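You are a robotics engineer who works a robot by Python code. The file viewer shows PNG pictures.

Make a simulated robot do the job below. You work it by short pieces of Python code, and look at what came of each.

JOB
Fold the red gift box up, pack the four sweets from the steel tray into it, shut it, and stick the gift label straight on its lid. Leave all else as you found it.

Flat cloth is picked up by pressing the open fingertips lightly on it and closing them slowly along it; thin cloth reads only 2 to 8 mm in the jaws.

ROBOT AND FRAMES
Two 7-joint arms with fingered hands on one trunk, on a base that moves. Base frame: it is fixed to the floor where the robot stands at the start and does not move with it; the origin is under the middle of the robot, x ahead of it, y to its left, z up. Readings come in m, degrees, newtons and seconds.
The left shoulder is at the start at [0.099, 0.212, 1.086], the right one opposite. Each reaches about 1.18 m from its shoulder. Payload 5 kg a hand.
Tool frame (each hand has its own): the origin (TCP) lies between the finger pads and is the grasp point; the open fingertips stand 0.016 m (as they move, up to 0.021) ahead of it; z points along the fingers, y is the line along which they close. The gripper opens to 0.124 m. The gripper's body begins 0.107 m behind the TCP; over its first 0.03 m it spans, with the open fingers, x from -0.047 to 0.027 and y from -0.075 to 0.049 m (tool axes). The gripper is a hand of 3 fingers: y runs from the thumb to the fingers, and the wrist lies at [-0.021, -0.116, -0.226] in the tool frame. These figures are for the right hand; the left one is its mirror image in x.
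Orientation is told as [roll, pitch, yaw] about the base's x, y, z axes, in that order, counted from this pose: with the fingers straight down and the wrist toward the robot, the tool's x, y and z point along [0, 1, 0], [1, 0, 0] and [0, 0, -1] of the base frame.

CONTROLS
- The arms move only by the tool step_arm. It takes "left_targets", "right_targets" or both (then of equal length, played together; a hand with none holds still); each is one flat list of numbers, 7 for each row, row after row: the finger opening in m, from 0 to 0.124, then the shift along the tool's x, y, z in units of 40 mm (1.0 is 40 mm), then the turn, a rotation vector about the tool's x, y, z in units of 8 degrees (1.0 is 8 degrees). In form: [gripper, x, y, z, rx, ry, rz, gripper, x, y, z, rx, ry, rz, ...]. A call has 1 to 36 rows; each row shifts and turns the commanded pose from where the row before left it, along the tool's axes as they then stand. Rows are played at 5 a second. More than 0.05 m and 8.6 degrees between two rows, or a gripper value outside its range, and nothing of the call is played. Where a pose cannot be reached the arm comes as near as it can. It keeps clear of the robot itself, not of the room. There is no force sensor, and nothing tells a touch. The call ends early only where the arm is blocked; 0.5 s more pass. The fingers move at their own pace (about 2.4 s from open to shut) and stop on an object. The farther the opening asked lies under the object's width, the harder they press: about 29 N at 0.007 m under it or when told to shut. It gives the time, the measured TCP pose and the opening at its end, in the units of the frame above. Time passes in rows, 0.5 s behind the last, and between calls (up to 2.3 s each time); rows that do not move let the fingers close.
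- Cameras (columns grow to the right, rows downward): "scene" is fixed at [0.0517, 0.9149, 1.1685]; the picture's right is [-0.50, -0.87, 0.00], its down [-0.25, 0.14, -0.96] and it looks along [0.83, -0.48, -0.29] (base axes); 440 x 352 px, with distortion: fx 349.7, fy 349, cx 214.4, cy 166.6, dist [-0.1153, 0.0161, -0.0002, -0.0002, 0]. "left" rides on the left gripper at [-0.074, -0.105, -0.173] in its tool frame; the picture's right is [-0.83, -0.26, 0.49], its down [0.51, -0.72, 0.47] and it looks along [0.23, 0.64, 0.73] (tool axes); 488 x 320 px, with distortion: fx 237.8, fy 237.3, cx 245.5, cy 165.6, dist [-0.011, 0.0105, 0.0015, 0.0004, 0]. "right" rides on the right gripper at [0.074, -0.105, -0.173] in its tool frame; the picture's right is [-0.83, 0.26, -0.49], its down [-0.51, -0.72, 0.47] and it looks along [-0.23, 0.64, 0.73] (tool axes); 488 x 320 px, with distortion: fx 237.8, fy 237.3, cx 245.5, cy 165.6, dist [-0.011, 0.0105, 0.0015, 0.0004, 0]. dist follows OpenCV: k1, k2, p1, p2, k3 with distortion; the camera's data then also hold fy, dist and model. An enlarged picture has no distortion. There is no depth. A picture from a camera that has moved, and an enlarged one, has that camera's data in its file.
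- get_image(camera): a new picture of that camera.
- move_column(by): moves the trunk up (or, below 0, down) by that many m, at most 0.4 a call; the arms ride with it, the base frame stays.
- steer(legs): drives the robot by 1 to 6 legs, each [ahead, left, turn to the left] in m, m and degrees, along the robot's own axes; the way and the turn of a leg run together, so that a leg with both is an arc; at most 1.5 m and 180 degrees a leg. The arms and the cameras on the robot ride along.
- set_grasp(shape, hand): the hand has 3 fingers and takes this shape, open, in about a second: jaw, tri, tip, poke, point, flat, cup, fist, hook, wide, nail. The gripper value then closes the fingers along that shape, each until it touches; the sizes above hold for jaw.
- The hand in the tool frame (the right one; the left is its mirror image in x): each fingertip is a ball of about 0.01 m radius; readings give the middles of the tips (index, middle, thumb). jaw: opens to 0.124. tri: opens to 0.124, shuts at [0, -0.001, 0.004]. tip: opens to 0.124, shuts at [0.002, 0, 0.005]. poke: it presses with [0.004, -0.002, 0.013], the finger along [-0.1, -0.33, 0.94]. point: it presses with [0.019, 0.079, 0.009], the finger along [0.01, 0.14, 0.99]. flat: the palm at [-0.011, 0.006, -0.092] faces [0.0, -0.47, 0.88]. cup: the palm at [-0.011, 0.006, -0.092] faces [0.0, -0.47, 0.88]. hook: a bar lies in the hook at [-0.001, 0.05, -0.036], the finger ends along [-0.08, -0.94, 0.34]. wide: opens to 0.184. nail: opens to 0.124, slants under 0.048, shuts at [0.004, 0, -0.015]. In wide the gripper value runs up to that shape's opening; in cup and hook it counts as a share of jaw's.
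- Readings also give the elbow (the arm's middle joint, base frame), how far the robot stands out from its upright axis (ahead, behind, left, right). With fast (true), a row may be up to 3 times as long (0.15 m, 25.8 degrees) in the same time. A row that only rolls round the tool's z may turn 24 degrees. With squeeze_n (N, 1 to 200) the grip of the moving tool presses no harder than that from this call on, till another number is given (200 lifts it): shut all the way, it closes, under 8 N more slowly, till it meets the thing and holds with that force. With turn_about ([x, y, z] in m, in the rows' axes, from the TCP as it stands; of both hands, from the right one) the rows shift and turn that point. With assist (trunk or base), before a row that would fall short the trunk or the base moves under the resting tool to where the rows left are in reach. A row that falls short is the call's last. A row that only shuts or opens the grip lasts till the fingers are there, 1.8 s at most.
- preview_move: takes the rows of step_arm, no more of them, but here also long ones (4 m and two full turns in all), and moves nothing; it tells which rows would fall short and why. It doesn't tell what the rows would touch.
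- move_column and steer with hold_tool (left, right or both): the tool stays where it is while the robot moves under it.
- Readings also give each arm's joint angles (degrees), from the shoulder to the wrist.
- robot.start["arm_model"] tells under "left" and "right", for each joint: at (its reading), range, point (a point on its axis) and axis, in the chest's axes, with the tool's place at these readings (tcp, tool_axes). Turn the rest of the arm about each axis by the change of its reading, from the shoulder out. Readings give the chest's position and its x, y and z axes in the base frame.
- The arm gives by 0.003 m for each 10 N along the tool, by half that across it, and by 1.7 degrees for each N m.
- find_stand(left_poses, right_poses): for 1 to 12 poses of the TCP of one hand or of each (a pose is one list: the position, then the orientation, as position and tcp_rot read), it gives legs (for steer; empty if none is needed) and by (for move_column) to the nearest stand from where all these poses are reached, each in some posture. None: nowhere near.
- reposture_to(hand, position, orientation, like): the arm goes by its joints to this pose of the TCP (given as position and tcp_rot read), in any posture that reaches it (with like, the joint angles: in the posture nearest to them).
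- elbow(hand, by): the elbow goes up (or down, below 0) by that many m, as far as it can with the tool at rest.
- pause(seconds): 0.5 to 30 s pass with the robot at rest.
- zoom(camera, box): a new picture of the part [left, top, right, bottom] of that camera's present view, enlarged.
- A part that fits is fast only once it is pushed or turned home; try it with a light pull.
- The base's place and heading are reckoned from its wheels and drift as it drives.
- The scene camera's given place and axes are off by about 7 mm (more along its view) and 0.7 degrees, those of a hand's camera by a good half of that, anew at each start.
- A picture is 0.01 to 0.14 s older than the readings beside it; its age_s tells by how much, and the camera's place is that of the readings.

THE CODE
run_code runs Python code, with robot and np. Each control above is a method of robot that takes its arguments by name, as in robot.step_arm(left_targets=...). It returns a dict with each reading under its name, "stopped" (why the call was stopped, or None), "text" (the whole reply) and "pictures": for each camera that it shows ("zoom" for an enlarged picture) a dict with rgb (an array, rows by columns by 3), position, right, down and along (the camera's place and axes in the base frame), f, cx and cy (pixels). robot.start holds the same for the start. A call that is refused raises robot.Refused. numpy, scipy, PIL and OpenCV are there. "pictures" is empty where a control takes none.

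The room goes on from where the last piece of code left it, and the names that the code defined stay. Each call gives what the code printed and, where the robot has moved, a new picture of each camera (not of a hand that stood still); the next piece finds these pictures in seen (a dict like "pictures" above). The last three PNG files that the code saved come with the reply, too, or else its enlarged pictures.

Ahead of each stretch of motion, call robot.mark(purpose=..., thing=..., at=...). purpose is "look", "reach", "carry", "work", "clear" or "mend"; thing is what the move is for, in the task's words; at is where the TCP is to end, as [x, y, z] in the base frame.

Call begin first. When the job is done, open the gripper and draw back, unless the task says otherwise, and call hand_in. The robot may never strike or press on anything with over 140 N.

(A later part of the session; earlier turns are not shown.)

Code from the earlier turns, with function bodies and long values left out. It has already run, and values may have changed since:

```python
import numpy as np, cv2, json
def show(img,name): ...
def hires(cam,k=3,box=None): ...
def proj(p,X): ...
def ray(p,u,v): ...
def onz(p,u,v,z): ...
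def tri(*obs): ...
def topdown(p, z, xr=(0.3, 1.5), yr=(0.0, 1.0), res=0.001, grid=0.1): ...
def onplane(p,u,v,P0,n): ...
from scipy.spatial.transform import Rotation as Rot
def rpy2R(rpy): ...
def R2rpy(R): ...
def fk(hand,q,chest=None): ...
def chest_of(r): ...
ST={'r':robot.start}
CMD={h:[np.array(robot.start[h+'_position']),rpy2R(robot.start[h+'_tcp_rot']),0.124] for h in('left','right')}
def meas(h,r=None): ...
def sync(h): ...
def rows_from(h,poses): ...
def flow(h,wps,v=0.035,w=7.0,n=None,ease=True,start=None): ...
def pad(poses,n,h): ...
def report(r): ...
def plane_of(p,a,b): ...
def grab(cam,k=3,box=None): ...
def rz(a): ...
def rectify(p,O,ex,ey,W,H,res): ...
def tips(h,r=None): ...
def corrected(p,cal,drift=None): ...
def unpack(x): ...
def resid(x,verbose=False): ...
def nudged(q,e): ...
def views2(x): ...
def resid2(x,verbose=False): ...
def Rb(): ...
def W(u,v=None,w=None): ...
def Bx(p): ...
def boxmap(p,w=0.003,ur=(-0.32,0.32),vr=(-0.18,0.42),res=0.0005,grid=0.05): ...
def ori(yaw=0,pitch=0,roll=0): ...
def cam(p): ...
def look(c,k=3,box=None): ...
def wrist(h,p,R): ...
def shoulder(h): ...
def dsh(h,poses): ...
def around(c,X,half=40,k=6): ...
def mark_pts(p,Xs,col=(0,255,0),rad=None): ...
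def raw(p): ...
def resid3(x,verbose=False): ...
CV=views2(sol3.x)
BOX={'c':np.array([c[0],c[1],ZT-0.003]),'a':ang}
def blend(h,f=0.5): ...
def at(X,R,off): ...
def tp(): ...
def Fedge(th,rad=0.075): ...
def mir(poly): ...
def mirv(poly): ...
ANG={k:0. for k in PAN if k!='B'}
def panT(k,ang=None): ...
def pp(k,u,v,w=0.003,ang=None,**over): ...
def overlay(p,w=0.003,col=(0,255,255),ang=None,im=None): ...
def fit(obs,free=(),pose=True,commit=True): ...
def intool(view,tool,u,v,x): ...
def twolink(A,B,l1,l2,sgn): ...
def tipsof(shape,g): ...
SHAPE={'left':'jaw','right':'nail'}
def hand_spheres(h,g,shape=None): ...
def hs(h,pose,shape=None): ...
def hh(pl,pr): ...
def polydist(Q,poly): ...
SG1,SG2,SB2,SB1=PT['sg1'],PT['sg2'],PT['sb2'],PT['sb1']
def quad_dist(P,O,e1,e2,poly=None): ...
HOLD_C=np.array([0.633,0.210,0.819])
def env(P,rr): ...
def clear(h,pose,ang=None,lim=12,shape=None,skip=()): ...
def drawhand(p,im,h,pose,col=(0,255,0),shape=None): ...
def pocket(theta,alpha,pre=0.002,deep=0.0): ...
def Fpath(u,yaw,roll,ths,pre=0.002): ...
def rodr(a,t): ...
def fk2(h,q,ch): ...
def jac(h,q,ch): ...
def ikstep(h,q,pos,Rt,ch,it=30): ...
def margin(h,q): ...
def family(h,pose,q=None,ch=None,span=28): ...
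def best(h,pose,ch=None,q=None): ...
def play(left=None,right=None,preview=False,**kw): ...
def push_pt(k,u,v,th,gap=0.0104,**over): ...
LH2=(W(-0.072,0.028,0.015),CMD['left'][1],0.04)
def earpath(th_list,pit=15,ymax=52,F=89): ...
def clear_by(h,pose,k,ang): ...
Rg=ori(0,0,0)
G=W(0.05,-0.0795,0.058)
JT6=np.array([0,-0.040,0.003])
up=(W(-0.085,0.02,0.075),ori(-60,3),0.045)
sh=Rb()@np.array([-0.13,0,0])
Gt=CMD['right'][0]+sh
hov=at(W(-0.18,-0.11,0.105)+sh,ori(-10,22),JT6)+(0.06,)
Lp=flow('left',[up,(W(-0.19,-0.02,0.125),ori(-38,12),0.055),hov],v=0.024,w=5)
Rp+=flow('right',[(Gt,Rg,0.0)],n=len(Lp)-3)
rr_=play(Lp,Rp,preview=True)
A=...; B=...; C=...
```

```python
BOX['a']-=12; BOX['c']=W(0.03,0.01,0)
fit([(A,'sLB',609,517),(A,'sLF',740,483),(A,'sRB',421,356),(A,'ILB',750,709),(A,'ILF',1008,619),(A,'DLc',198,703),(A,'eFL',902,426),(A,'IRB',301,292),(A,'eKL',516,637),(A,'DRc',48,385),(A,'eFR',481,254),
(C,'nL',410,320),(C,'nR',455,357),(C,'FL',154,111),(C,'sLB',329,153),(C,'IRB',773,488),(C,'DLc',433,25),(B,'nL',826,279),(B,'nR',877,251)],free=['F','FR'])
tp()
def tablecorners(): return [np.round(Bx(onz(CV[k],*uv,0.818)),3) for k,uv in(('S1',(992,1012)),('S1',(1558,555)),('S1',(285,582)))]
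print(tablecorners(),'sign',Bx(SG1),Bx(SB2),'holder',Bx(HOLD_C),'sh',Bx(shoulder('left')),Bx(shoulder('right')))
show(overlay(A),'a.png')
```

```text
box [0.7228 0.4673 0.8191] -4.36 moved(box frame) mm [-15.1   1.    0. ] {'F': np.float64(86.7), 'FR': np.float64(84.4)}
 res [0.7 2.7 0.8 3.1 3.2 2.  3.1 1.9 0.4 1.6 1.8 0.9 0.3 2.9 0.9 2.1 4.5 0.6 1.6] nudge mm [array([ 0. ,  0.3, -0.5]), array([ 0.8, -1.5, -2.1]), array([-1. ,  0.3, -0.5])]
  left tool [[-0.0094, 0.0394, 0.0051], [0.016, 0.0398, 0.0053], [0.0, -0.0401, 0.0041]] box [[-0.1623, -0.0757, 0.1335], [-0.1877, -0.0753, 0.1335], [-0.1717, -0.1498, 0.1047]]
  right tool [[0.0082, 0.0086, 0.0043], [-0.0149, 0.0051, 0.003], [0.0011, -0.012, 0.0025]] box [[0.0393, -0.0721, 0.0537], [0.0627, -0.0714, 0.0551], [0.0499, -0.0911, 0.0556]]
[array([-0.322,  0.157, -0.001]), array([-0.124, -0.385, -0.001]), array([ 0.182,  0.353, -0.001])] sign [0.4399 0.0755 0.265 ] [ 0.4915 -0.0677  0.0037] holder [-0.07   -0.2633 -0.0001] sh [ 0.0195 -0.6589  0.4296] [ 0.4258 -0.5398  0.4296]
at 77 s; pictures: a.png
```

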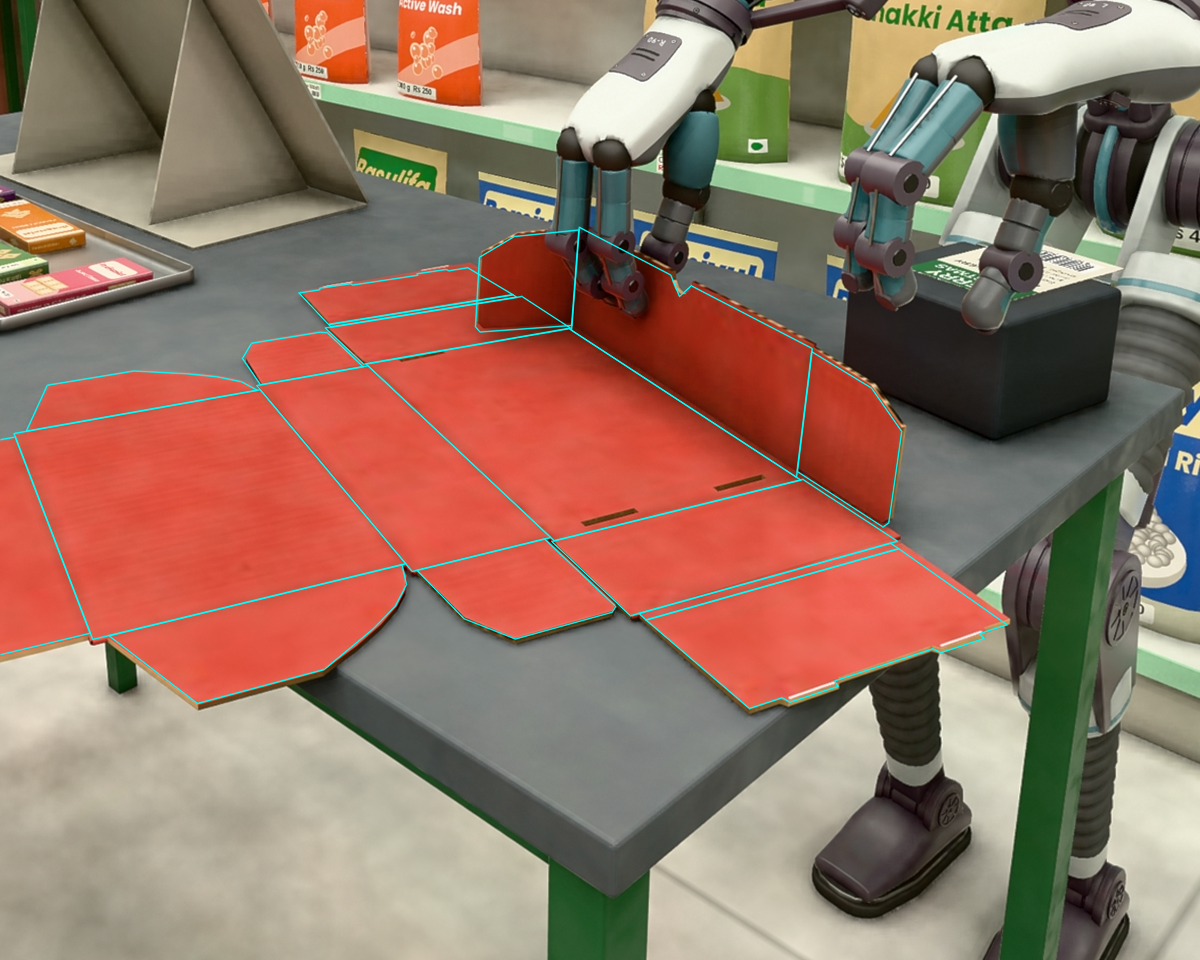

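```python
robot.mark(purpose='reach',thing='red gift box left front ear',at=list(map(float,meas('left')[0])))
r=robot.set_grasp(shape='point',hand='left'); ST['r']=r; print(r['text'])
A=around('scene',meas('left')[0]+[0,-0.04,0.03],75,6); B=look('left',2)
show(mark_pts(A,tips('left')),'a.png'); show(mark_pts(B,tips('left')),'b.png')
RH=(W(0.135,-0.018,0.015),ori(90,0,0),0.10)
def roll_about(R,axis,deg): return Rot.from_rotvec(Rb()@np.array(axis,float)*np.radians(deg)).as_matrix()@R
RH=(W(0.135,-0.020,0.018),roll_about(ori(90),(1,0,0),18),0.10)
for a in({}, {'K':120},{'K':133}): print(clear('right',RH,a))
print(best('right',RH))
```

```text
time: 78.1
left_position: [0.5431, 0.3667, 0.9428]
left_tcp_rot: [0.4, -21.9, 85.7]
left_width: 0.0
left_shape: point
left_fingertips: [[-0.0184, 0.0807, -0.0008], [0.0141, -0.0084, -0.0616], [-0.0275, 0.0464, -0.0252]]
left_joint angles: [-51.6, 107.1, 55.0, 133.0, 11.2, -42.4, 84.9]
left_elbow: [0.2198, -0.1218, 1.2645]
right_position: [0.7654, 0.3846, 0.8773]
right_tcp_rot: [-0.1, 0.1, 95.8]
right_width: 0.004
right_shape: jaw
right_fingertips: [[0.0082, 0.0086, 0.0043], [-0.0149, 0.0051, 0.003], [0.0011, -0.012, 0.0025]]
right_joint angles: [121.1, 26.9, -115.1, 122.3, 44.4, -79.9, 112.7]
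right_elbow: [1.1974, 0.3656, 1.2689]
trunk travel left (down, up): [-0.442, 0.121]
robot x, y, heading: [0.9145, -0.2146, 102.1]
stands out: [0.728, 0.26, 0.748, 0.485]
chest position: [0.903, -0.1647, 1.2576]
chest axes: [[-0.1859, 0.8762, -0.4447], [-0.9782, -0.2076, 0.0], [-0.0923, 0.435, 0.8957]]
{'table': (1, 'idxtip'), 'B': (-2, 'idxtip'), 'SR': (2, 'thtip'), 'PR': (4, 'thtip'), 'IR': (8, 'thtip')}
{'table': (1, 'idxtip'), 'B': (-2, 'idxtip'), 'DR': (0, 'palm'), 'SR': (2, 'thtip'), 'PR': (4, 'thtip'), 'IR': (8, 'thtip')}
{'table': (1, 'idxtip'), 'B': (-2, 'idxtip'), 'Lid': (-17, 'palm'), 'DR': (-17, 'palm'), 'SR': (2, 'thtip'), 'PR': (4, 'thtip'), 'IR': (8, 'thtip')}
('margin 26 j4', [120, 48, -120, 118, 50, -29, 13], [0.65, -0.11, 0.43])
at 78 s; pictures: scene, left, a.png, b.png
```

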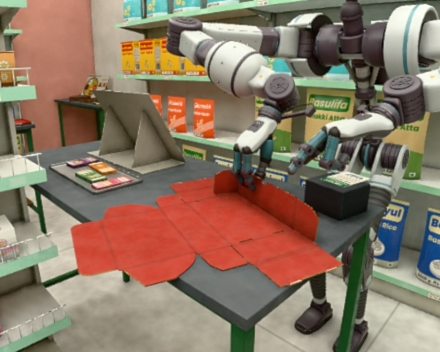

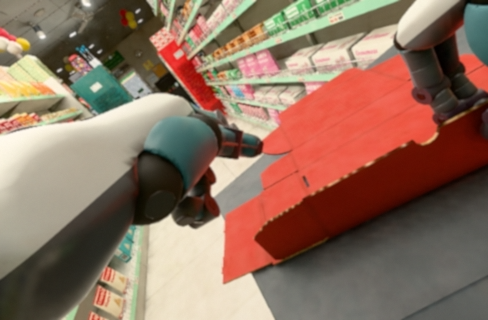

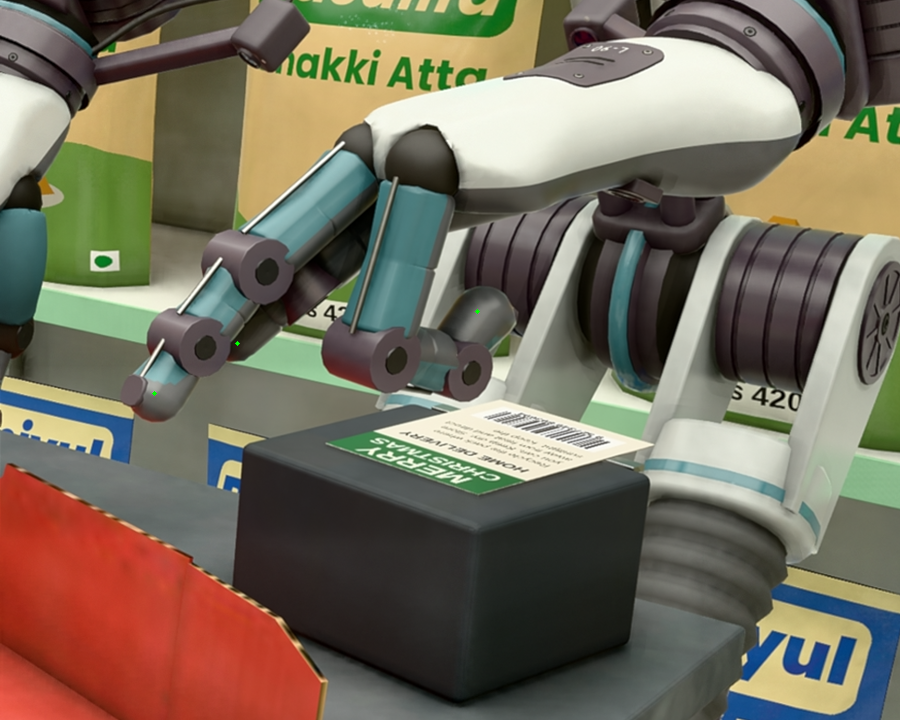

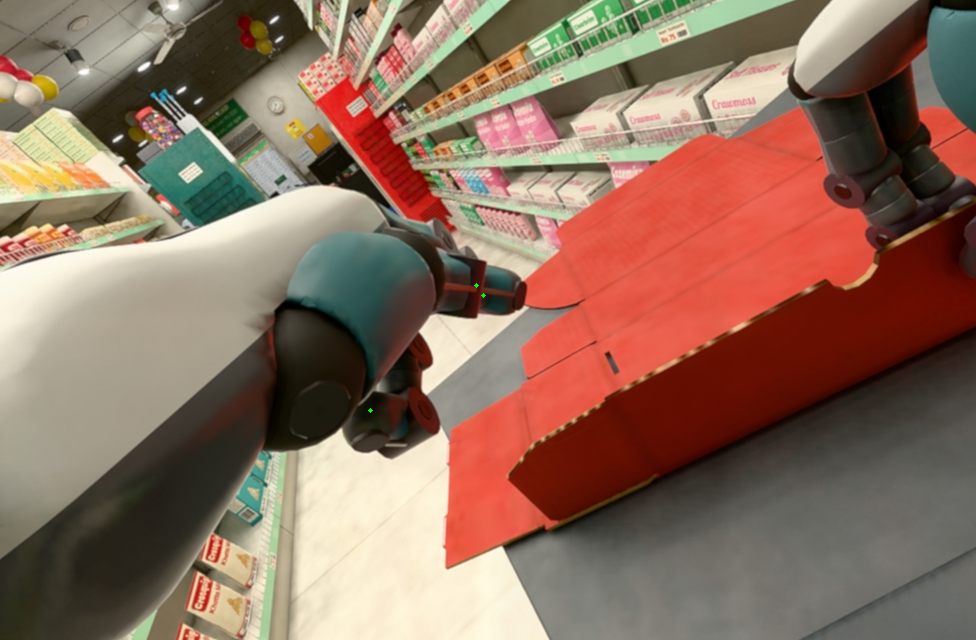

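```python
r=robot.set_grasp(shape='poke',hand='left'); ST['r']=r; print(r['left_fingertips'],r['left_width'])
A=around('scene',meas('left')[0]+[0,-0.04,0.03],75,6); B=look('left',2)
show(mark_pts(A,tips('left')),'a.png'); show(mark_pts(B,tips('left')),'b.png')
```

```text
[[-0.0033, 0.007, 0.0061], [0.0129, -0.0034, -0.0495], [-0.0165, 0.0004, -0.0442]] 0.0
at 80 s; pictures: scene, a.png, b.png
```

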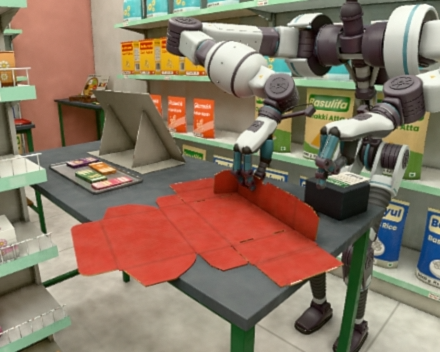

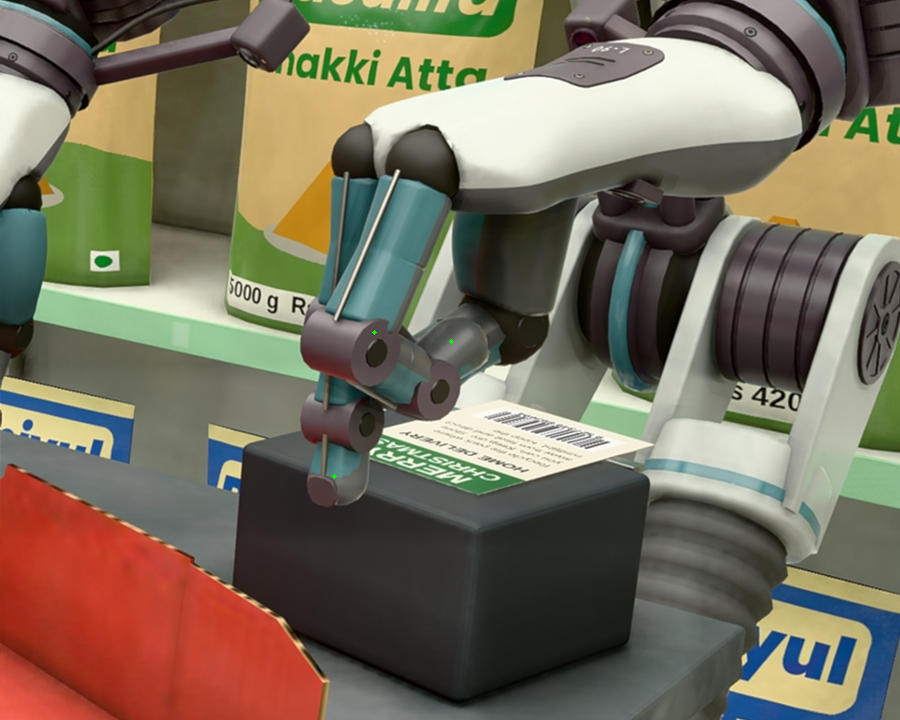

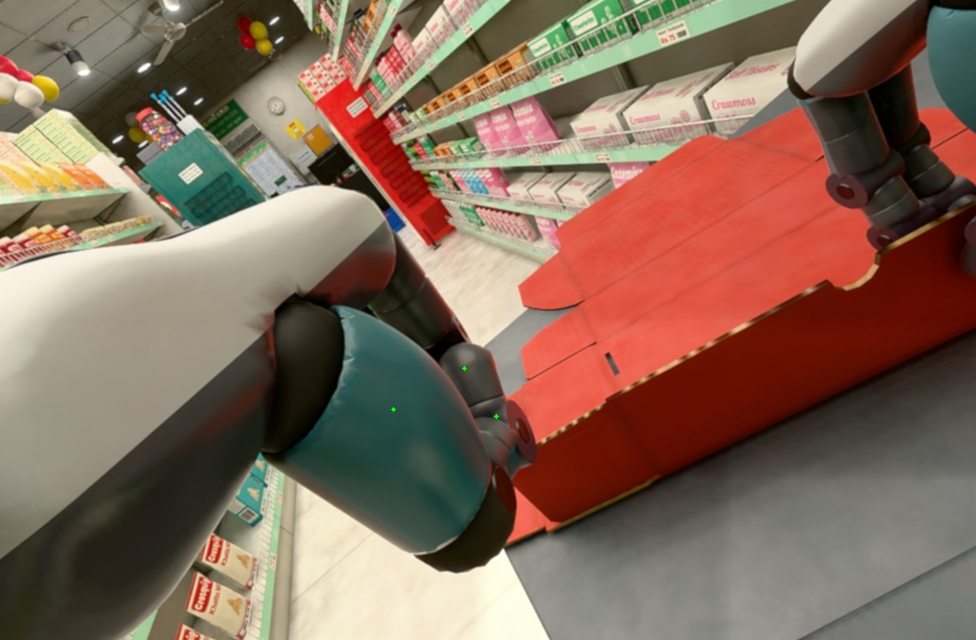

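```python
tlp=meas('left')
for n,uv,x in [('mPIP',(376,352),0.029),('mDIP',(439,391),0.026),('mtip',(458,335),0.013),('iDIP',(366,424),0.007),('itip',(338,480),-0.003),('tMCP',(525,335),0.0)]:
    print(n,intool(A,tlp,*uv,x))
print('tIP',intool(B,tlp,520,428,-0.028),'ttip',intool(B,tlp,465,365,-0.0165),'tMCP',intool(B,tlp,470,520,-0.003))
_hand_spheres=hand_spheres
def hand_spheres(h,g,shape=None):
    shape=shape or SHAPE[h]
    if shape!='poke': return _hand_spheres(h,g,shape)
    n,P,rr=_hand_spheres('right',0.0,'jaw'); keep=[i for i,k in enumerate(n) if k in('palm','collar','wrist','cam')]
    S=[(n[i],P[i],rr[i]) for i in keep]
    def seg(nm,A,B,r0,r1,k):
        for s in np.linspace(0,1,k): S.append((nm,np.array(A)+(np.array(B)-np.array(A))*s,r0+(r1-r0)*s))
    seg('idx1',[0.012,0.038,-0.097],[0.008,0.03,-0.042],0.013,0.013,6); seg('idx2',[0.008,0.03,-0.042],[0.005,0.012,-0.012],0.012,0.011,5); seg('idx3',[0.005,0.012,-0.012],POKE,0.01,0.01,3); S[-1]=('idxtip',POKE,0.01)
    seg('mid1',[-0.02,0.038,-0.097],[-0.016,0.038,-0.04],0.013,0.013,6); seg('mid2',[-0.016,0.038,-0.04],[-0.014,0.003,-0.032],0.012,0.011,5); seg('mid3',[-0.014,0.003,-0.032],[-0.013,-0.003,-0.05],0.01,0.01,3)
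    seg('th1',[0,-0.045,-0.115],[0.004,-0.047,-0.06],0.018,0.016,5); seg('th2',[0.004,-0.047,-0.06],[0.015,-0.024,-0.03],0.012,0.012,5); seg('th3',[0.015,-0.024,-0.03],[0.0165,0,-0.044],0.0105,0.0105,4)
    P=np.array([s[1] for s in S]); 
    return [s[0] for s in S],P*([-1,1,1] if h=='left' else 1),np.array([s[2] for s in S])
POKE=np.array([0.0035,0.004,0.005]); SHAPE['left']='poke'; CMD['left'][2]=0.124
show(drawhand(A,A['rgb'].copy(),'left',meas('left')+(0,)),'a.png')
```

```text
mPIP [ 0.029   0.0441 -0.0369]
mDIP [ 0.026   0.0081 -0.0323]
mtip [ 0.013  -0.0051 -0.052 ]
iDIP [ 0.007   0.013  -0.0142]
itip [-0.003   0.0048  0.0069]
tMCP [ 0.     -0.0506 -0.0612]
tIP [-0.028  -0.0303 -0.0407] ttip [-0.0165  0.0027 -0.0424] tMCP [-0.003  -0.0505 -0.0417]
at 80 s; pictures: a.png
```

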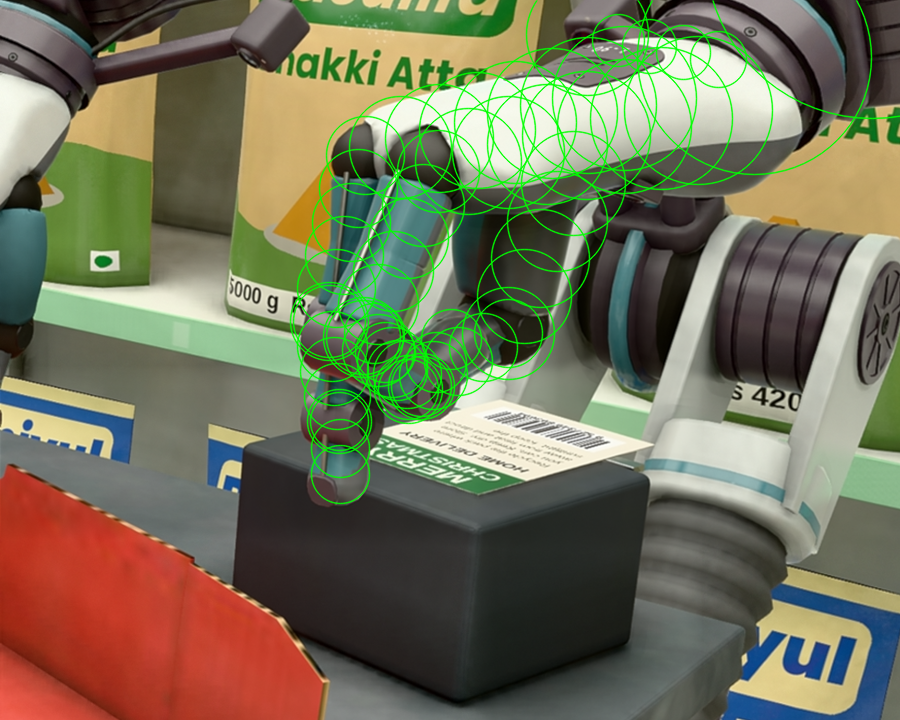

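```python
PK={'left':POKE*[-1,1,1],'right':POKE}
RHR=roll_about(ori(90,2.5),(1,0,0),18)
RH=(W(0.135,-0.020,0.012),RHR,0.10)
p0=CMD['right'][0]; R0_=CMD['right'][1]
Rp=flow('right',[(p0+[0,0,0.004],R0_,0.03),(W(0.06,-0.075,0.105),ori(20,0,0),0.06),(W(0.125,-0.035,0.105),roll_about(ori(75,2),(1,0,0),12),0.10),(W(0.135,-0.024,0.06),RHR,0.10),(W(0.135,-0.020,0.028),RHR,0.10),RH+(0.008,)],v=0.025,w=7.5)
print([clear('right',p) for p in Rp]); print(dsh('right',Rp))
def FLpath(ths):
    return [at(W(pp('FL',-0.182,-0.126,-0.010,F=87,FL=t)),ori(np.interp(t,[0,130],[-15,-50]),np.interp(t,[0,130],[32,22]),np.interp(t,[30,130],[0,-25])),PK['left'])+(0.124,) for t in ths]
ths=(0,22,44,66,88,104,120,135); wpE=FLpath(ths)
for t,p in zip(ths,wpE): print(t,hh(p,RH),clear('left',p,{'F':87,'FL':t}),clear_by('left',p,'FL',{'F':87,'FL':t}),best('left',p))
pre=at(W(-0.182,-0.108,0.056),wpE[0][1],PK['left'])+(0.124,)
Lp=flow('left',[pre],n=len(Rp)); print([clear('left',p) for p in Lp[::3]],min(hh(a,b) for a,b in zip(Lp,Rp)))
Lp2=flow('left',wpE,v=0.016,start=Lp[-1])
play(Lp+Lp2,Rp,preview=True)
```

```text
[{'F': (-1, 'thtip')}, {'F': (4, 'thtip')}, {'F': (9, 'thtip')}, {}, {}, {}, {}, {}, {}, {'F': (11, 'thtip')}, {}, {}, {}, {}, {}, {}, {}, {'table': (6, 'thtip'), 'B': (4, 'idxtip'), 'SR': (3, 'thtip'), 'PR': (5, 'thtip'), 'IR': (9, 'thtip')}, {'table': (-3, 'thtip'), 'B': (-4, 'idxtip'), 'SR': (-6, 'thtip'), 'PR': (-1, 'thtip'), 'IR': (4, 'thtip')}, {'table': (-4, 'thtip'), 'B': (-5, 'idxtip'), 'SR': (-7, 'thtip'), 'PR': (-2, 'thtip'), 'IR': (4, 'thtip')}]
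[0.507 0.506 0.506 0.501 0.492 0.485 0.479 0.474 0.472 0.471 0.474 0.478 0.485 0.494 0.504 0.517 0.529 0.535 0.538 0.539]
0 (228, 'idx1', 'idx1') {'FL': (0, 'idxtip')} {'idx2': 1, 'idx3': 1, 'idxtip': 0} ('margin 23 j4', [-42, 115, 28, 121, -51, -29, 138], [-0.45, -0.58, 0.48])
22 (225, 'idx1', 'idx1') {'FL': (0, 'idx2')} {'idx2': 0, 'idx3': 0, 'idxtip': 0} ('margin 23 j1', [-43, 116, 31, 116, -62, -21, 149], [-0.45, -0.56, 0.48])
44 (218, 'idx2', 'idx1') {'FL': (0, 'idx2')} {'idx2': 0, 'idx3': 0, 'idxtip': 0} ('margin 24 j2', [-41, 123, 28, 110, 93, 20, -1], [-0.43, -0.52, 0.51])
66 (204, 'idxtip', 'idx1') {'FL': (0, 'idxtip')} {'idx2': 0, 'idx3': 0, 'idxtip': 0} ('margin 22 j1', [-44, 125, 33, 104, 59, 19, 37], [-0.43, -0.49, 0.5])
88 (184, 'idxtip', 'mid1') {'FL': (0, 'idxtip')} {'idx2': 2, 'idx3': 1, 'idxtip': 0} ('margin 18 j2', [-46, 129, 35, 98, 38, 25, 62], [-0.41, -0.46, 0.49])
104 (168, 'idxtip', 'mid1') {'FL': (0, 'idxtip')} {'idx2': 3, 'idx3': 2, 'idxtip': 0} ('margin 17 j2', [-49, 130, 38, 95, 25, 29, 76], [-0.41, -0.45, 0.48])
120 (152, 'idxtip', 'mid1') {'FL': (0, 'idxtip')} {'idx2': 5, 'idx3': 3, 'idxtip': 0, 'th2': 8, 'th3': 10} ('margin 15 j1', [-51, 132, 41, 91, 17, 35, 86], [-0.4, -0.43, 0.48])
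135 (139, 'idxtip', 'idx1') {'FL': (0, 'idxtip')} {'idx2': 6, 'idx3': 4, 'idxtip': 0, 'th2': 2, 'th3': 3} ('margin 13 j2', [-52, 134, 41, 90, 15, 38, 89], [-0.39, -0.42, 0.47])
[{}, {}, {}, {}, {}, {}, {}] (73, 'cam', 'cam')
31 rows; left hand would fall short: row 25, 26, 27, 28, 29, 30 (row 25: joint 1, 7 at its end (1 is at the shoulder); short by 0.006 m and 3.0 degrees; another posture of the arm reaches the last pose; with assist the robot looks for a place from which the rows are in reach)
left fingertips at the last pose, as now bent (base frame): [[0.629, 0.447, 0.874], [0.584, 0.457, 0.911], [0.604, 0.438, 0.918]]
right fingertips at the last pose, as now bent (base frame): [[0.848, 0.432, 0.824], [0.852, 0.453, 0.832], [0.868, 0.437, 0.826]]
at 80 s; pictures: scene
```

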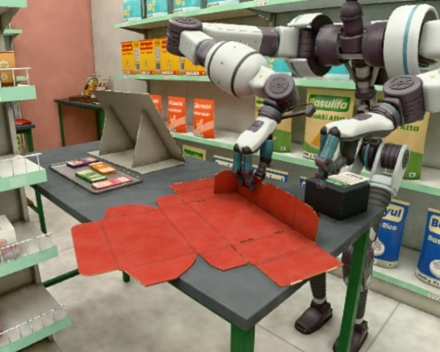

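```python
def FLpath(ths,y0,y1,p0,p1,r1):
    return [at(W(pp('FL',-0.182,-0.126,-0.010,F=87,FL=t)),ori(np.interp(t,[0,130],[y0,y1]),np.interp(t,[20,110],[p0,p1]),np.interp(t,[20,130],[0,r1])),PK['left'])+(0.124,) for t in ths]
for par in((0,-25,28,5,-20),(0,-10,28,5,-30),(0,-40,28,0,-12)):
    wpE=FLpath(ths,*par); print(par)
    for t,p in list(zip(ths,wpE))[::2]+[(ths[-1],wpE[-1])]: print('  ',t,clear('left',p,{'F':87,'FL':t}),clear_by('left',p,'FL',{'F':87,'FL':t}))
    pre=at(W(-0.182,-0.108,0.056),wpE[0][1],PK['left'])+(0.124,)
    Lp=flow('left',[pre],n=len(Rp)); Lp2=flow('left',wpE,v=0.016,start=Lp[-1])
    print(play(Lp+Lp2,Rp,preview=True) is None)
```

```text
(0, -25, 28, 5, -20)
   0 {'FL': (-1, 'idx2')} {'idx2': -1, 'idx3': 0, 'idxtip': 0}
   44 {'FL': (-2, 'idx2')} {'idx2': -2, 'idx3': -1, 'idxtip': 0}
   88 {'FL': (0, 'idxtip')} {'idx2': 1, 'idx3': 0, 'idxtip': 0, 'th2': 7, 'th3': 9}
   120 {'FL': (0, 'idxtip')} {'idx2': 5, 'idx3': 3, 'idxtip': 0, 'th2': 2, 'th3': 4}
   135 {'FL': (0, 'idxtip')} {'idx2': 6, 'idx3': 4, 'idxtip': 0, 'th2': 1, 'th3': 2}
31 rows; every row is in reach
left fingertips at the last pose, as now bent (base frame): [[0.628, 0.448, 0.874], [0.591, 0.45, 0.92], [0.617, 0.439, 0.924]]
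right fingertips at the last pose, as now bent (base frame): [[0.848, 0.432, 0.824], [0.852, 0.453, 0.832], [0.868, 0.437, 0.826]]
False
(0, -10, 28, 5, -30)
   0 {'FL': (-1, 'idx2')} {'idx2': -1, 'idx3': 0, 'idxtip': 0}
   44 {'FL': (-2, 'idx2')} {'idx2': -2, 'idx3': -1, 'idxtip': 0}
   88 {'FL': (0, 'idxtip')} {'idx2': 3, 'idx3': 2, 'idxtip': 0, 'th2': 5, 'th3': 7}
   120 {'FL': (0, 'idxtip')} {'idx2': 8, 'idx3': 5, 'idxtip': 0, 'th2': 1, 'th3': 3}
   135 {'F': (10, 'th2'), 'FL': (0, 'th2')} {'idx2': 9, 'idx3': 5, 'idxtip': 0, 'th2': 0, 'th3': 1}
31 rows; every row is in reach
left fingertips at the last pose, as now bent (base frame): [[0.627, 0.448, 0.873], [0.584, 0.442, 0.913], [0.611, 0.439, 0.922]]
right fingertips at the last pose, as now bent (base frame): [[0.848, 0.432, 0.824], [0.852, 0.453, 0.832], [0.868, 0.437, 0.826]]
False
(0, -40, 28, 0, -12)
   0 {'FL': (-1, 'idx2')} {'idx2': -1, 'idx3': 0, 'idxtip': 0}
   44 {'FL': (-3, 'idx2')} {'idx2': -3, 'idx3': -2, 'idxtip': 0}
   88 {'FL': (-2, 'idx2')} {'idx2': -2, 'idx3': -1, 'idxtip': 0, 'th2': 10, 'th3': 12}
   120 {'FL': (0, 'idxtip')} {'idx2': 1, 'idx3': 1, 'idxtip': 0, 'th2': 6, 'th3': 7}
   135 {'FL': (0, 'idxtip')} {'idx2': 3, 'idx3': 2, 'idxtip': 0, 'th2': 4, 'th3': 5}
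31 rows; every row is in reach
left fingertips at the last pose, as now bent (base frame): [[0.629, 0.447, 0.873], [0.602, 0.458, 0.925], [0.624, 0.44, 0.925]]
right fingertips at the last pose, as now bent (base frame): [[0.848, 0.432, 0.824], [0.852, 0.453, 0.832], [0.868, 0.437, 0.826]]
False
at 80 s; pictures: scene
```

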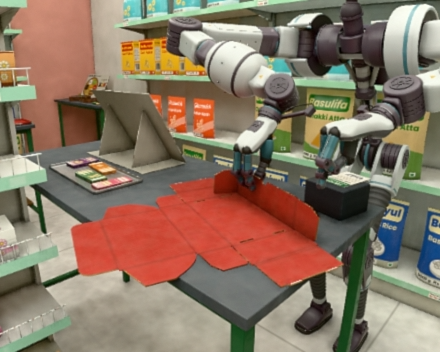

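```python
par=(0,-35,28,3,-15); wpE=FLpath(ths,*par)
pre=at(W(-0.182,-0.108,0.056),wpE[0][1],PK['left'])+(0.124,)
Lp=flow('left',[pre],n=len(Rp))
robot.mark(purpose='reach',thing='red gift box left front ear',at=list(map(float,pre[0])))
r=play(Lp,Rp,squeeze_n=200); tp()
A=around('scene',W(-0.05,0.06,0.0),150,4); C=look('right',2)
show(overlay(A),'a.png'); show(overlay(C),'c.png')
```

```text
t=85.0 stopped: None
  left [0.5306 0.3663 0.8778] rot [0.2, -28.3, 85.7] w 0.0 err mm [ 1.5 -1.5  0.1] deg 0.4 elbow [0.2236, -0.0876, 1.2657] q [-50.2, 111.4, 39.9, 128.7, -18.8, -42.6, 110.7]
  right [0.8558 0.4368 0.8383] rot [-18.3, -1.7, 176.4] w 0.0979 err mm [-0.1 -0.3  7.2] deg 0.7 elbow [1.3443, 0.3123, 1.2834] q [125.9, 45.6, -127.8, 117.9, 44.9, -23.1, 21.0]
  left tool [[-0.0056, 0.0011, 0.0038], [0.0121, -0.0037, -0.0572], [-0.0075, -0.004, -0.05]] box [[-0.1784, -0.1125, 0.0558], [-0.1958, -0.1457, 0.1073], [-0.1762, -0.1425, 0.1008]]
  right tool [[0.0089, 0.0601, 0.005], [-0.0155, 0.0592, 0.0055], [-0.0021, -0.0617, 0.003]] box [[0.0748, -0.0279, 0.0134], [0.0756, -0.0046, 0.0206], [0.1965, -0.0165, 0.0152]]
at 85 s; pictures: scene, right, left, a.png, c.png
```

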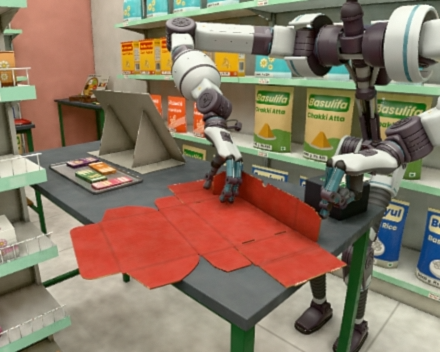

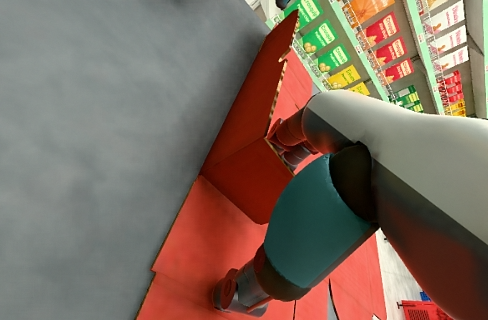

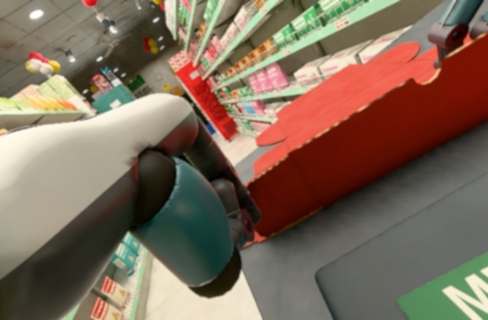

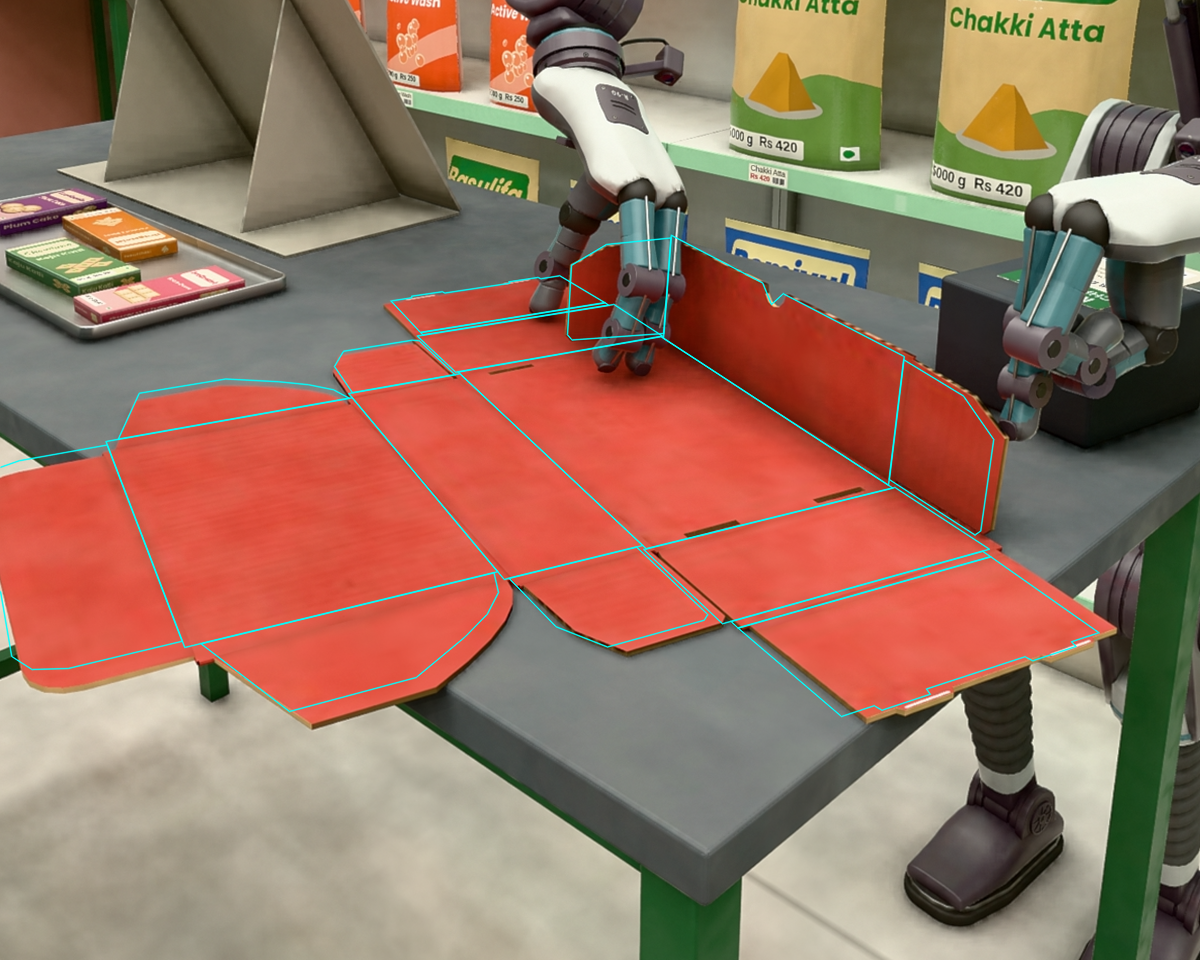

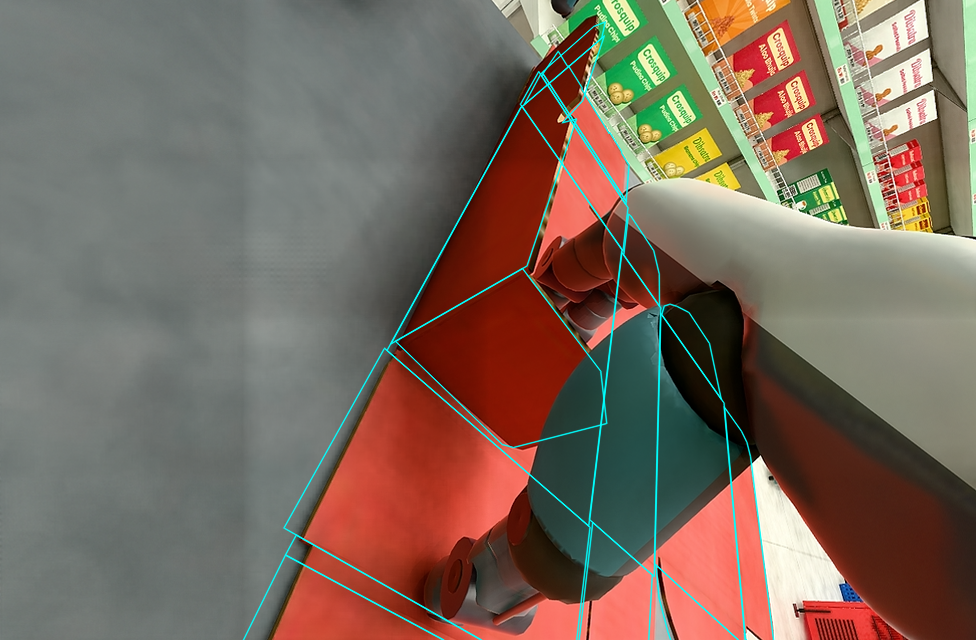

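```python
POKE=np.array([0.005,0.001,0.004]); PK={'left':POKE*[-1,1,1],'right':POKE}
fit([(A,'sLB',712,529),(A,'sLF',838,494),(A,'sRB',511,369),(A,'ILB',867,719),(A,'ILF',1115,630),(A,'DLc',312,723),(A,'eFL',1004,437),(A,'IRB',384,304),(A,'eKL',627,651),(A,'DRc',136,397),(A,'eFR',571,263),(A,'FL',915,356),
(C,'SRF',300,542),(C,'FR',532,268)],free=['F','FR'])
def FLpath(ths,y0,y1,p0,p1,r1):
    return [at(W(pp('FL',-0.180,-0.126,-0.010,F=87,FL=t)),ori(np.interp(t,[0,130],[y0,y1]),np.interp(t,[20,110],[p0,p1]),np.interp(t,[20,130],[0,r1])),PK['left'])+(0.124,) for t in ths]
ths=(0,22,44,66,88,104,120,135); wpE=FLpath(ths,*par); Lp2=flow('left',wpE,v=0.016)
rr_=play(Lp2,preview=True)
if 'every row' in rr_['text']:
    robot.mark(purpose='work',thing='red gift box left front ear',at=list(map(float,wpE[-1][0])))
    r=play(Lp2); tp(); ANG['FL']=135
    A=around('scene',W(-0.08,-0.03,0.04),80,5); B=look('left',2)
    show(overlay(A),'a.png'); show(overlay(B),'b.png')
```

```text
box [0.7204 0.4667 0.8191] -2.70 moved(box frame) mm [-2.3 -0.7  0. ] {'F': np.float64(84.9), 'FR': np.float64(83.5)}
 res [0.  1.6 0.4 2.1 1.4 1.5 2.7 0.3 0.3 3.5 0.2 1.3 1.9 1.5] nudge mm [array([0.3, 0.1, 0.3]), array([-1.3, -0.5, -1.5])]
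11 rows; every row is in reach
left fingertips at the last pose, as now bent (base frame): [[0.624, 0.44, 0.874], [0.593, 0.453, 0.929], [0.61, 0.44, 0.927]]
t=88.3 stopped: None
  left [0.6189 0.4423 0.8757] rot [-14.8, -3.1, 53.0] w 0.0 err mm [ 1.  -0.3 -0.9] deg 0.3 elbow [0.3464, 0.1041, 1.393] q [-37.3, 141.9, 28.2, 101.2, 2.5, 15.6, 111.0]
  right [0.8545 0.4348 0.8393] rot [-18.2, -2.5, 176.4] w 0.097 err mm [-1.4 -2.3  8.2] deg 0.2 elbow [1.35, 0.3068, 1.2838] q [125.3, 46.0, -127.4, 118.0, 44.3, -22.7, 21.3]
  left tool [[-0.0039, 0.0008, 0.0043], [0.0121, -0.0037, -0.0572], [-0.0082, -0.0045, -0.0502]] box [[-0.0957, -0.0311, 0.0535], [-0.1257, -0.0197, 0.1085], [-0.1084, -0.0324, 0.1069]]
  right tool [[0.0068, 0.057, 0.0047], [-0.0155, 0.0575, 0.0051], [-0.0036, -0.0602, 0.0024]] box [[0.0781, -0.0296, 0.0161], [0.0782, -0.0083, 0.0227], [0.1956, -0.0223, 0.0164]]
at 88 s; pictures: scene, left, a.png, b.png
```

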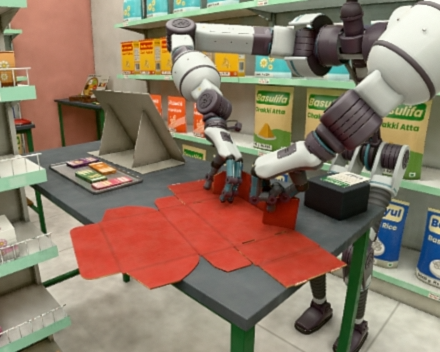

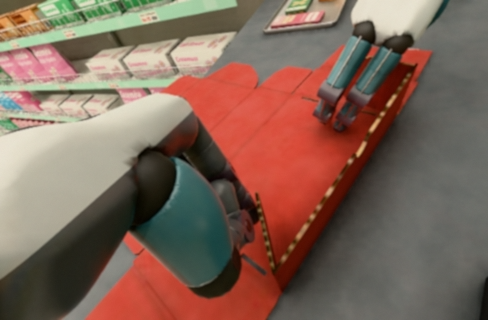

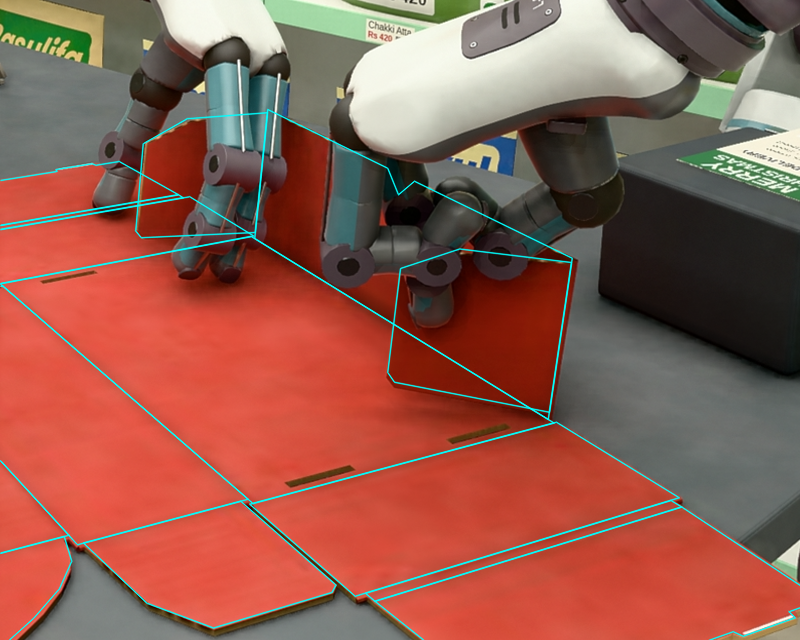

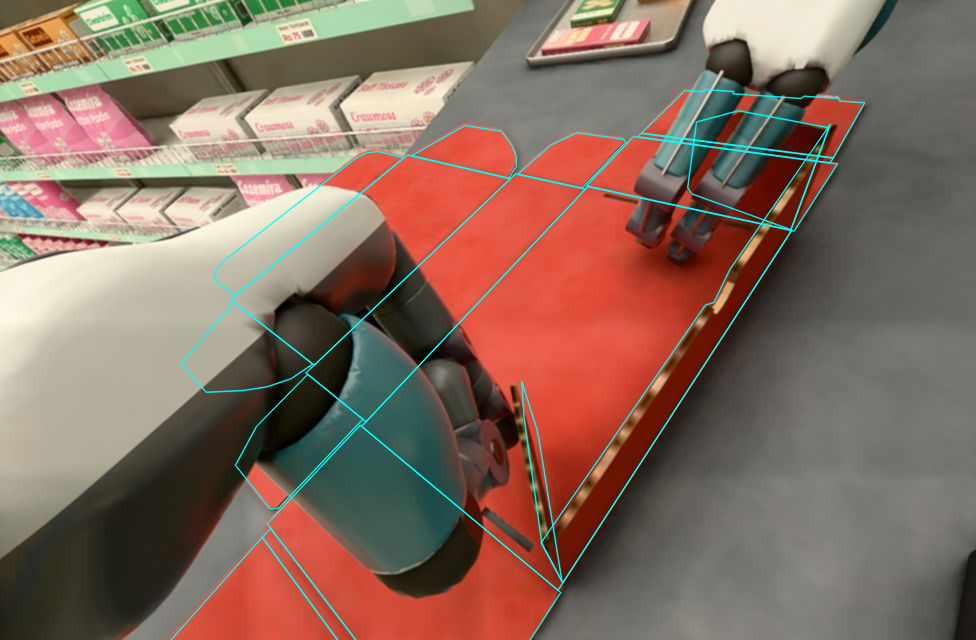

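```python
ANG['FL']=85
E0=onz(CV['S1'],992,1012,0.818); E1=onz(CV['S1'],285,582,0.818); E2=onz(CV['S1'],1558,555,0.818); print(Bx(E0),Bx(E1),Bx(E2))
ed=(E1-E0)/np.linalg.norm(E1-E0); en=np.array([ed[1],-ed[0],0]); TZ=BOX['c'][2]
TC=E0+ed*0.7+en*0.289; TC[2]=TZ-0.018; TRm=np.array([ed,-en,[0,0,1]]).T; THf=np.array([0.703,0.292,0.018])
_env=env
def env(P,rr):
    out=_env(P,rr); q=np.abs((P-TC)@TRm)-THf; out['table']=np.linalg.norm(np.maximum(q,0),axis=1)+np.minimum(q.max(1),0)-rr; return out
H0=np.array([[0,-1,0],[0,0,-1],[1,0,0.]]).T
def hookori(th,psi,gam):
    return Rb()@Rot.from_euler('x',th,degrees=True).as_matrix()@Rot.from_euler('z',psi,degrees=True).as_matrix()@Rot.from_euler('y',gam,degrees=True).as_matrix()@H0
IT=np.array([-0.0005,0.0713,0.004])
SHAPE['left']='tip'
for psi in(15,25):
  for gam in(-10,0,10,20):
    p=at(W(-0.125,0.256,-0.014),hookori(0,psi,gam),IT)+(0.124,)
    print(psi,gam,clear('left',p),dsh('left',[p]),np.round(Bx(wrist('left',*p[:2])),3))
for th,thh,psi,gam,rad in((30,25,10,0,0.15),(60,45,0,0,0.12),(90,60,-10,0,0.10),(115,65,-15,0,0.098),(135,68,-20,0,0.098)):
    p=at(W(pp('Lid',-0.112,0.0765+rad,-0.010,K=th)),hookori(thh,psi,gam),IT)+(0.124,)
    print(th,clear('left',p,{'K':th}),dsh('left',[p]),hh(p,RH),best('left',p))
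```

```text
[-0.3153  0.167  -0.0011] [ 0.1946  0.3487 -0.0011] [-0.1329 -0.3807 -0.0011]
15 -10 {'table': (-8, 'mid1'), 'Lid': (6, 'idxtip'), 'DL': (-12, 'mid1')} [0.955] [-0.37   0.168  0.131]
15 0 {'table': (0, 'mid1'), 'Lid': (6, 'idxtip'), 'DL': (-6, 'idx1')} [0.938] [-0.342  0.176  0.173]
15 10 {'table': (7, 'mid1'), 'Lid': (6, 'idxtip'), 'DL': (-11, 'idx1')} [0.925] [-0.307  0.185  0.21 ]
15 20 {'table': (9, 'idxtip'), 'Lid': (6, 'idxtip'), 'DL': (-12, 'idx2')} [0.915] [-0.266  0.196  0.241]
25 -10 {'table': (-12, 'mid1'), 'Lid': (6, 'idxtip'), 'DL': (-12, 'mid1')} [0.912] [-0.351  0.127  0.131]
25 0 {'table': (-1, 'mid1'), 'Lid': (6, 'idxtip'), 'DL': (-7, 'idx1')} [0.899] [-0.324  0.139  0.173]
25 10 {'table': (5, 'idx1'), 'Lid': (6, 'idxtip'), 'DL': (-11, 'idx1')} [0.892] [-0.292  0.155  0.21 ]
25 20 {'table': (6, 'idx1'), 'Lid': (6, 'idxtip'), 'DL': (-12, 'idx2')} [0.89] [-0.254  0.172  0.241]
30 {'Lid': (0, 'idxtip'), 'DL': (-11, 'idx1')} [0.839] (260, 'thtip', 'mid1') ('margin -27 j7', [-51, 173, -7, 58, 75, 72, 199], [-0.18, -0.22, 0.5])
60 {'Lid': (1, 'idxtip'), 'DL': (-9, 'idx1')} [0.773] (213, 'thtip', 'mid1') ('margin -4 j7', [-45, 151, 20, 75, 48, 53, 176], [-0.31, -0.31, 0.53])
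90 {'Lid': (1, 'idxtip'), 'DL': (-2, 'idx1')} [0.721] (188, 'thtip', 'mid1') ('margin 9 j2', [-46, 138, 31, 86, 33, 42, 161], [-0.38, -0.39, 0.51])
115 {'Lid': (2, 'idxtip'), 'DL': (-6, 'mid1')} [0.685] (172, 'idxtip', 'mid1') ('margin 16 j7', [-46, 131, 34, 93, 26, 37, 156], [-0.41, -0.43, 0.5])
135 {'Lid': (2, 'idxtip'), 'DL': (-14, 'mid1')} [0.662] (161, 'idxtip', 'mid1') ('margin 18 j2', [-45, 129, 33, 97, 22, 33, 151], [-0.42, -0.45, 0.5])
at 88 s; pictures: none, as the robot has not moved
```

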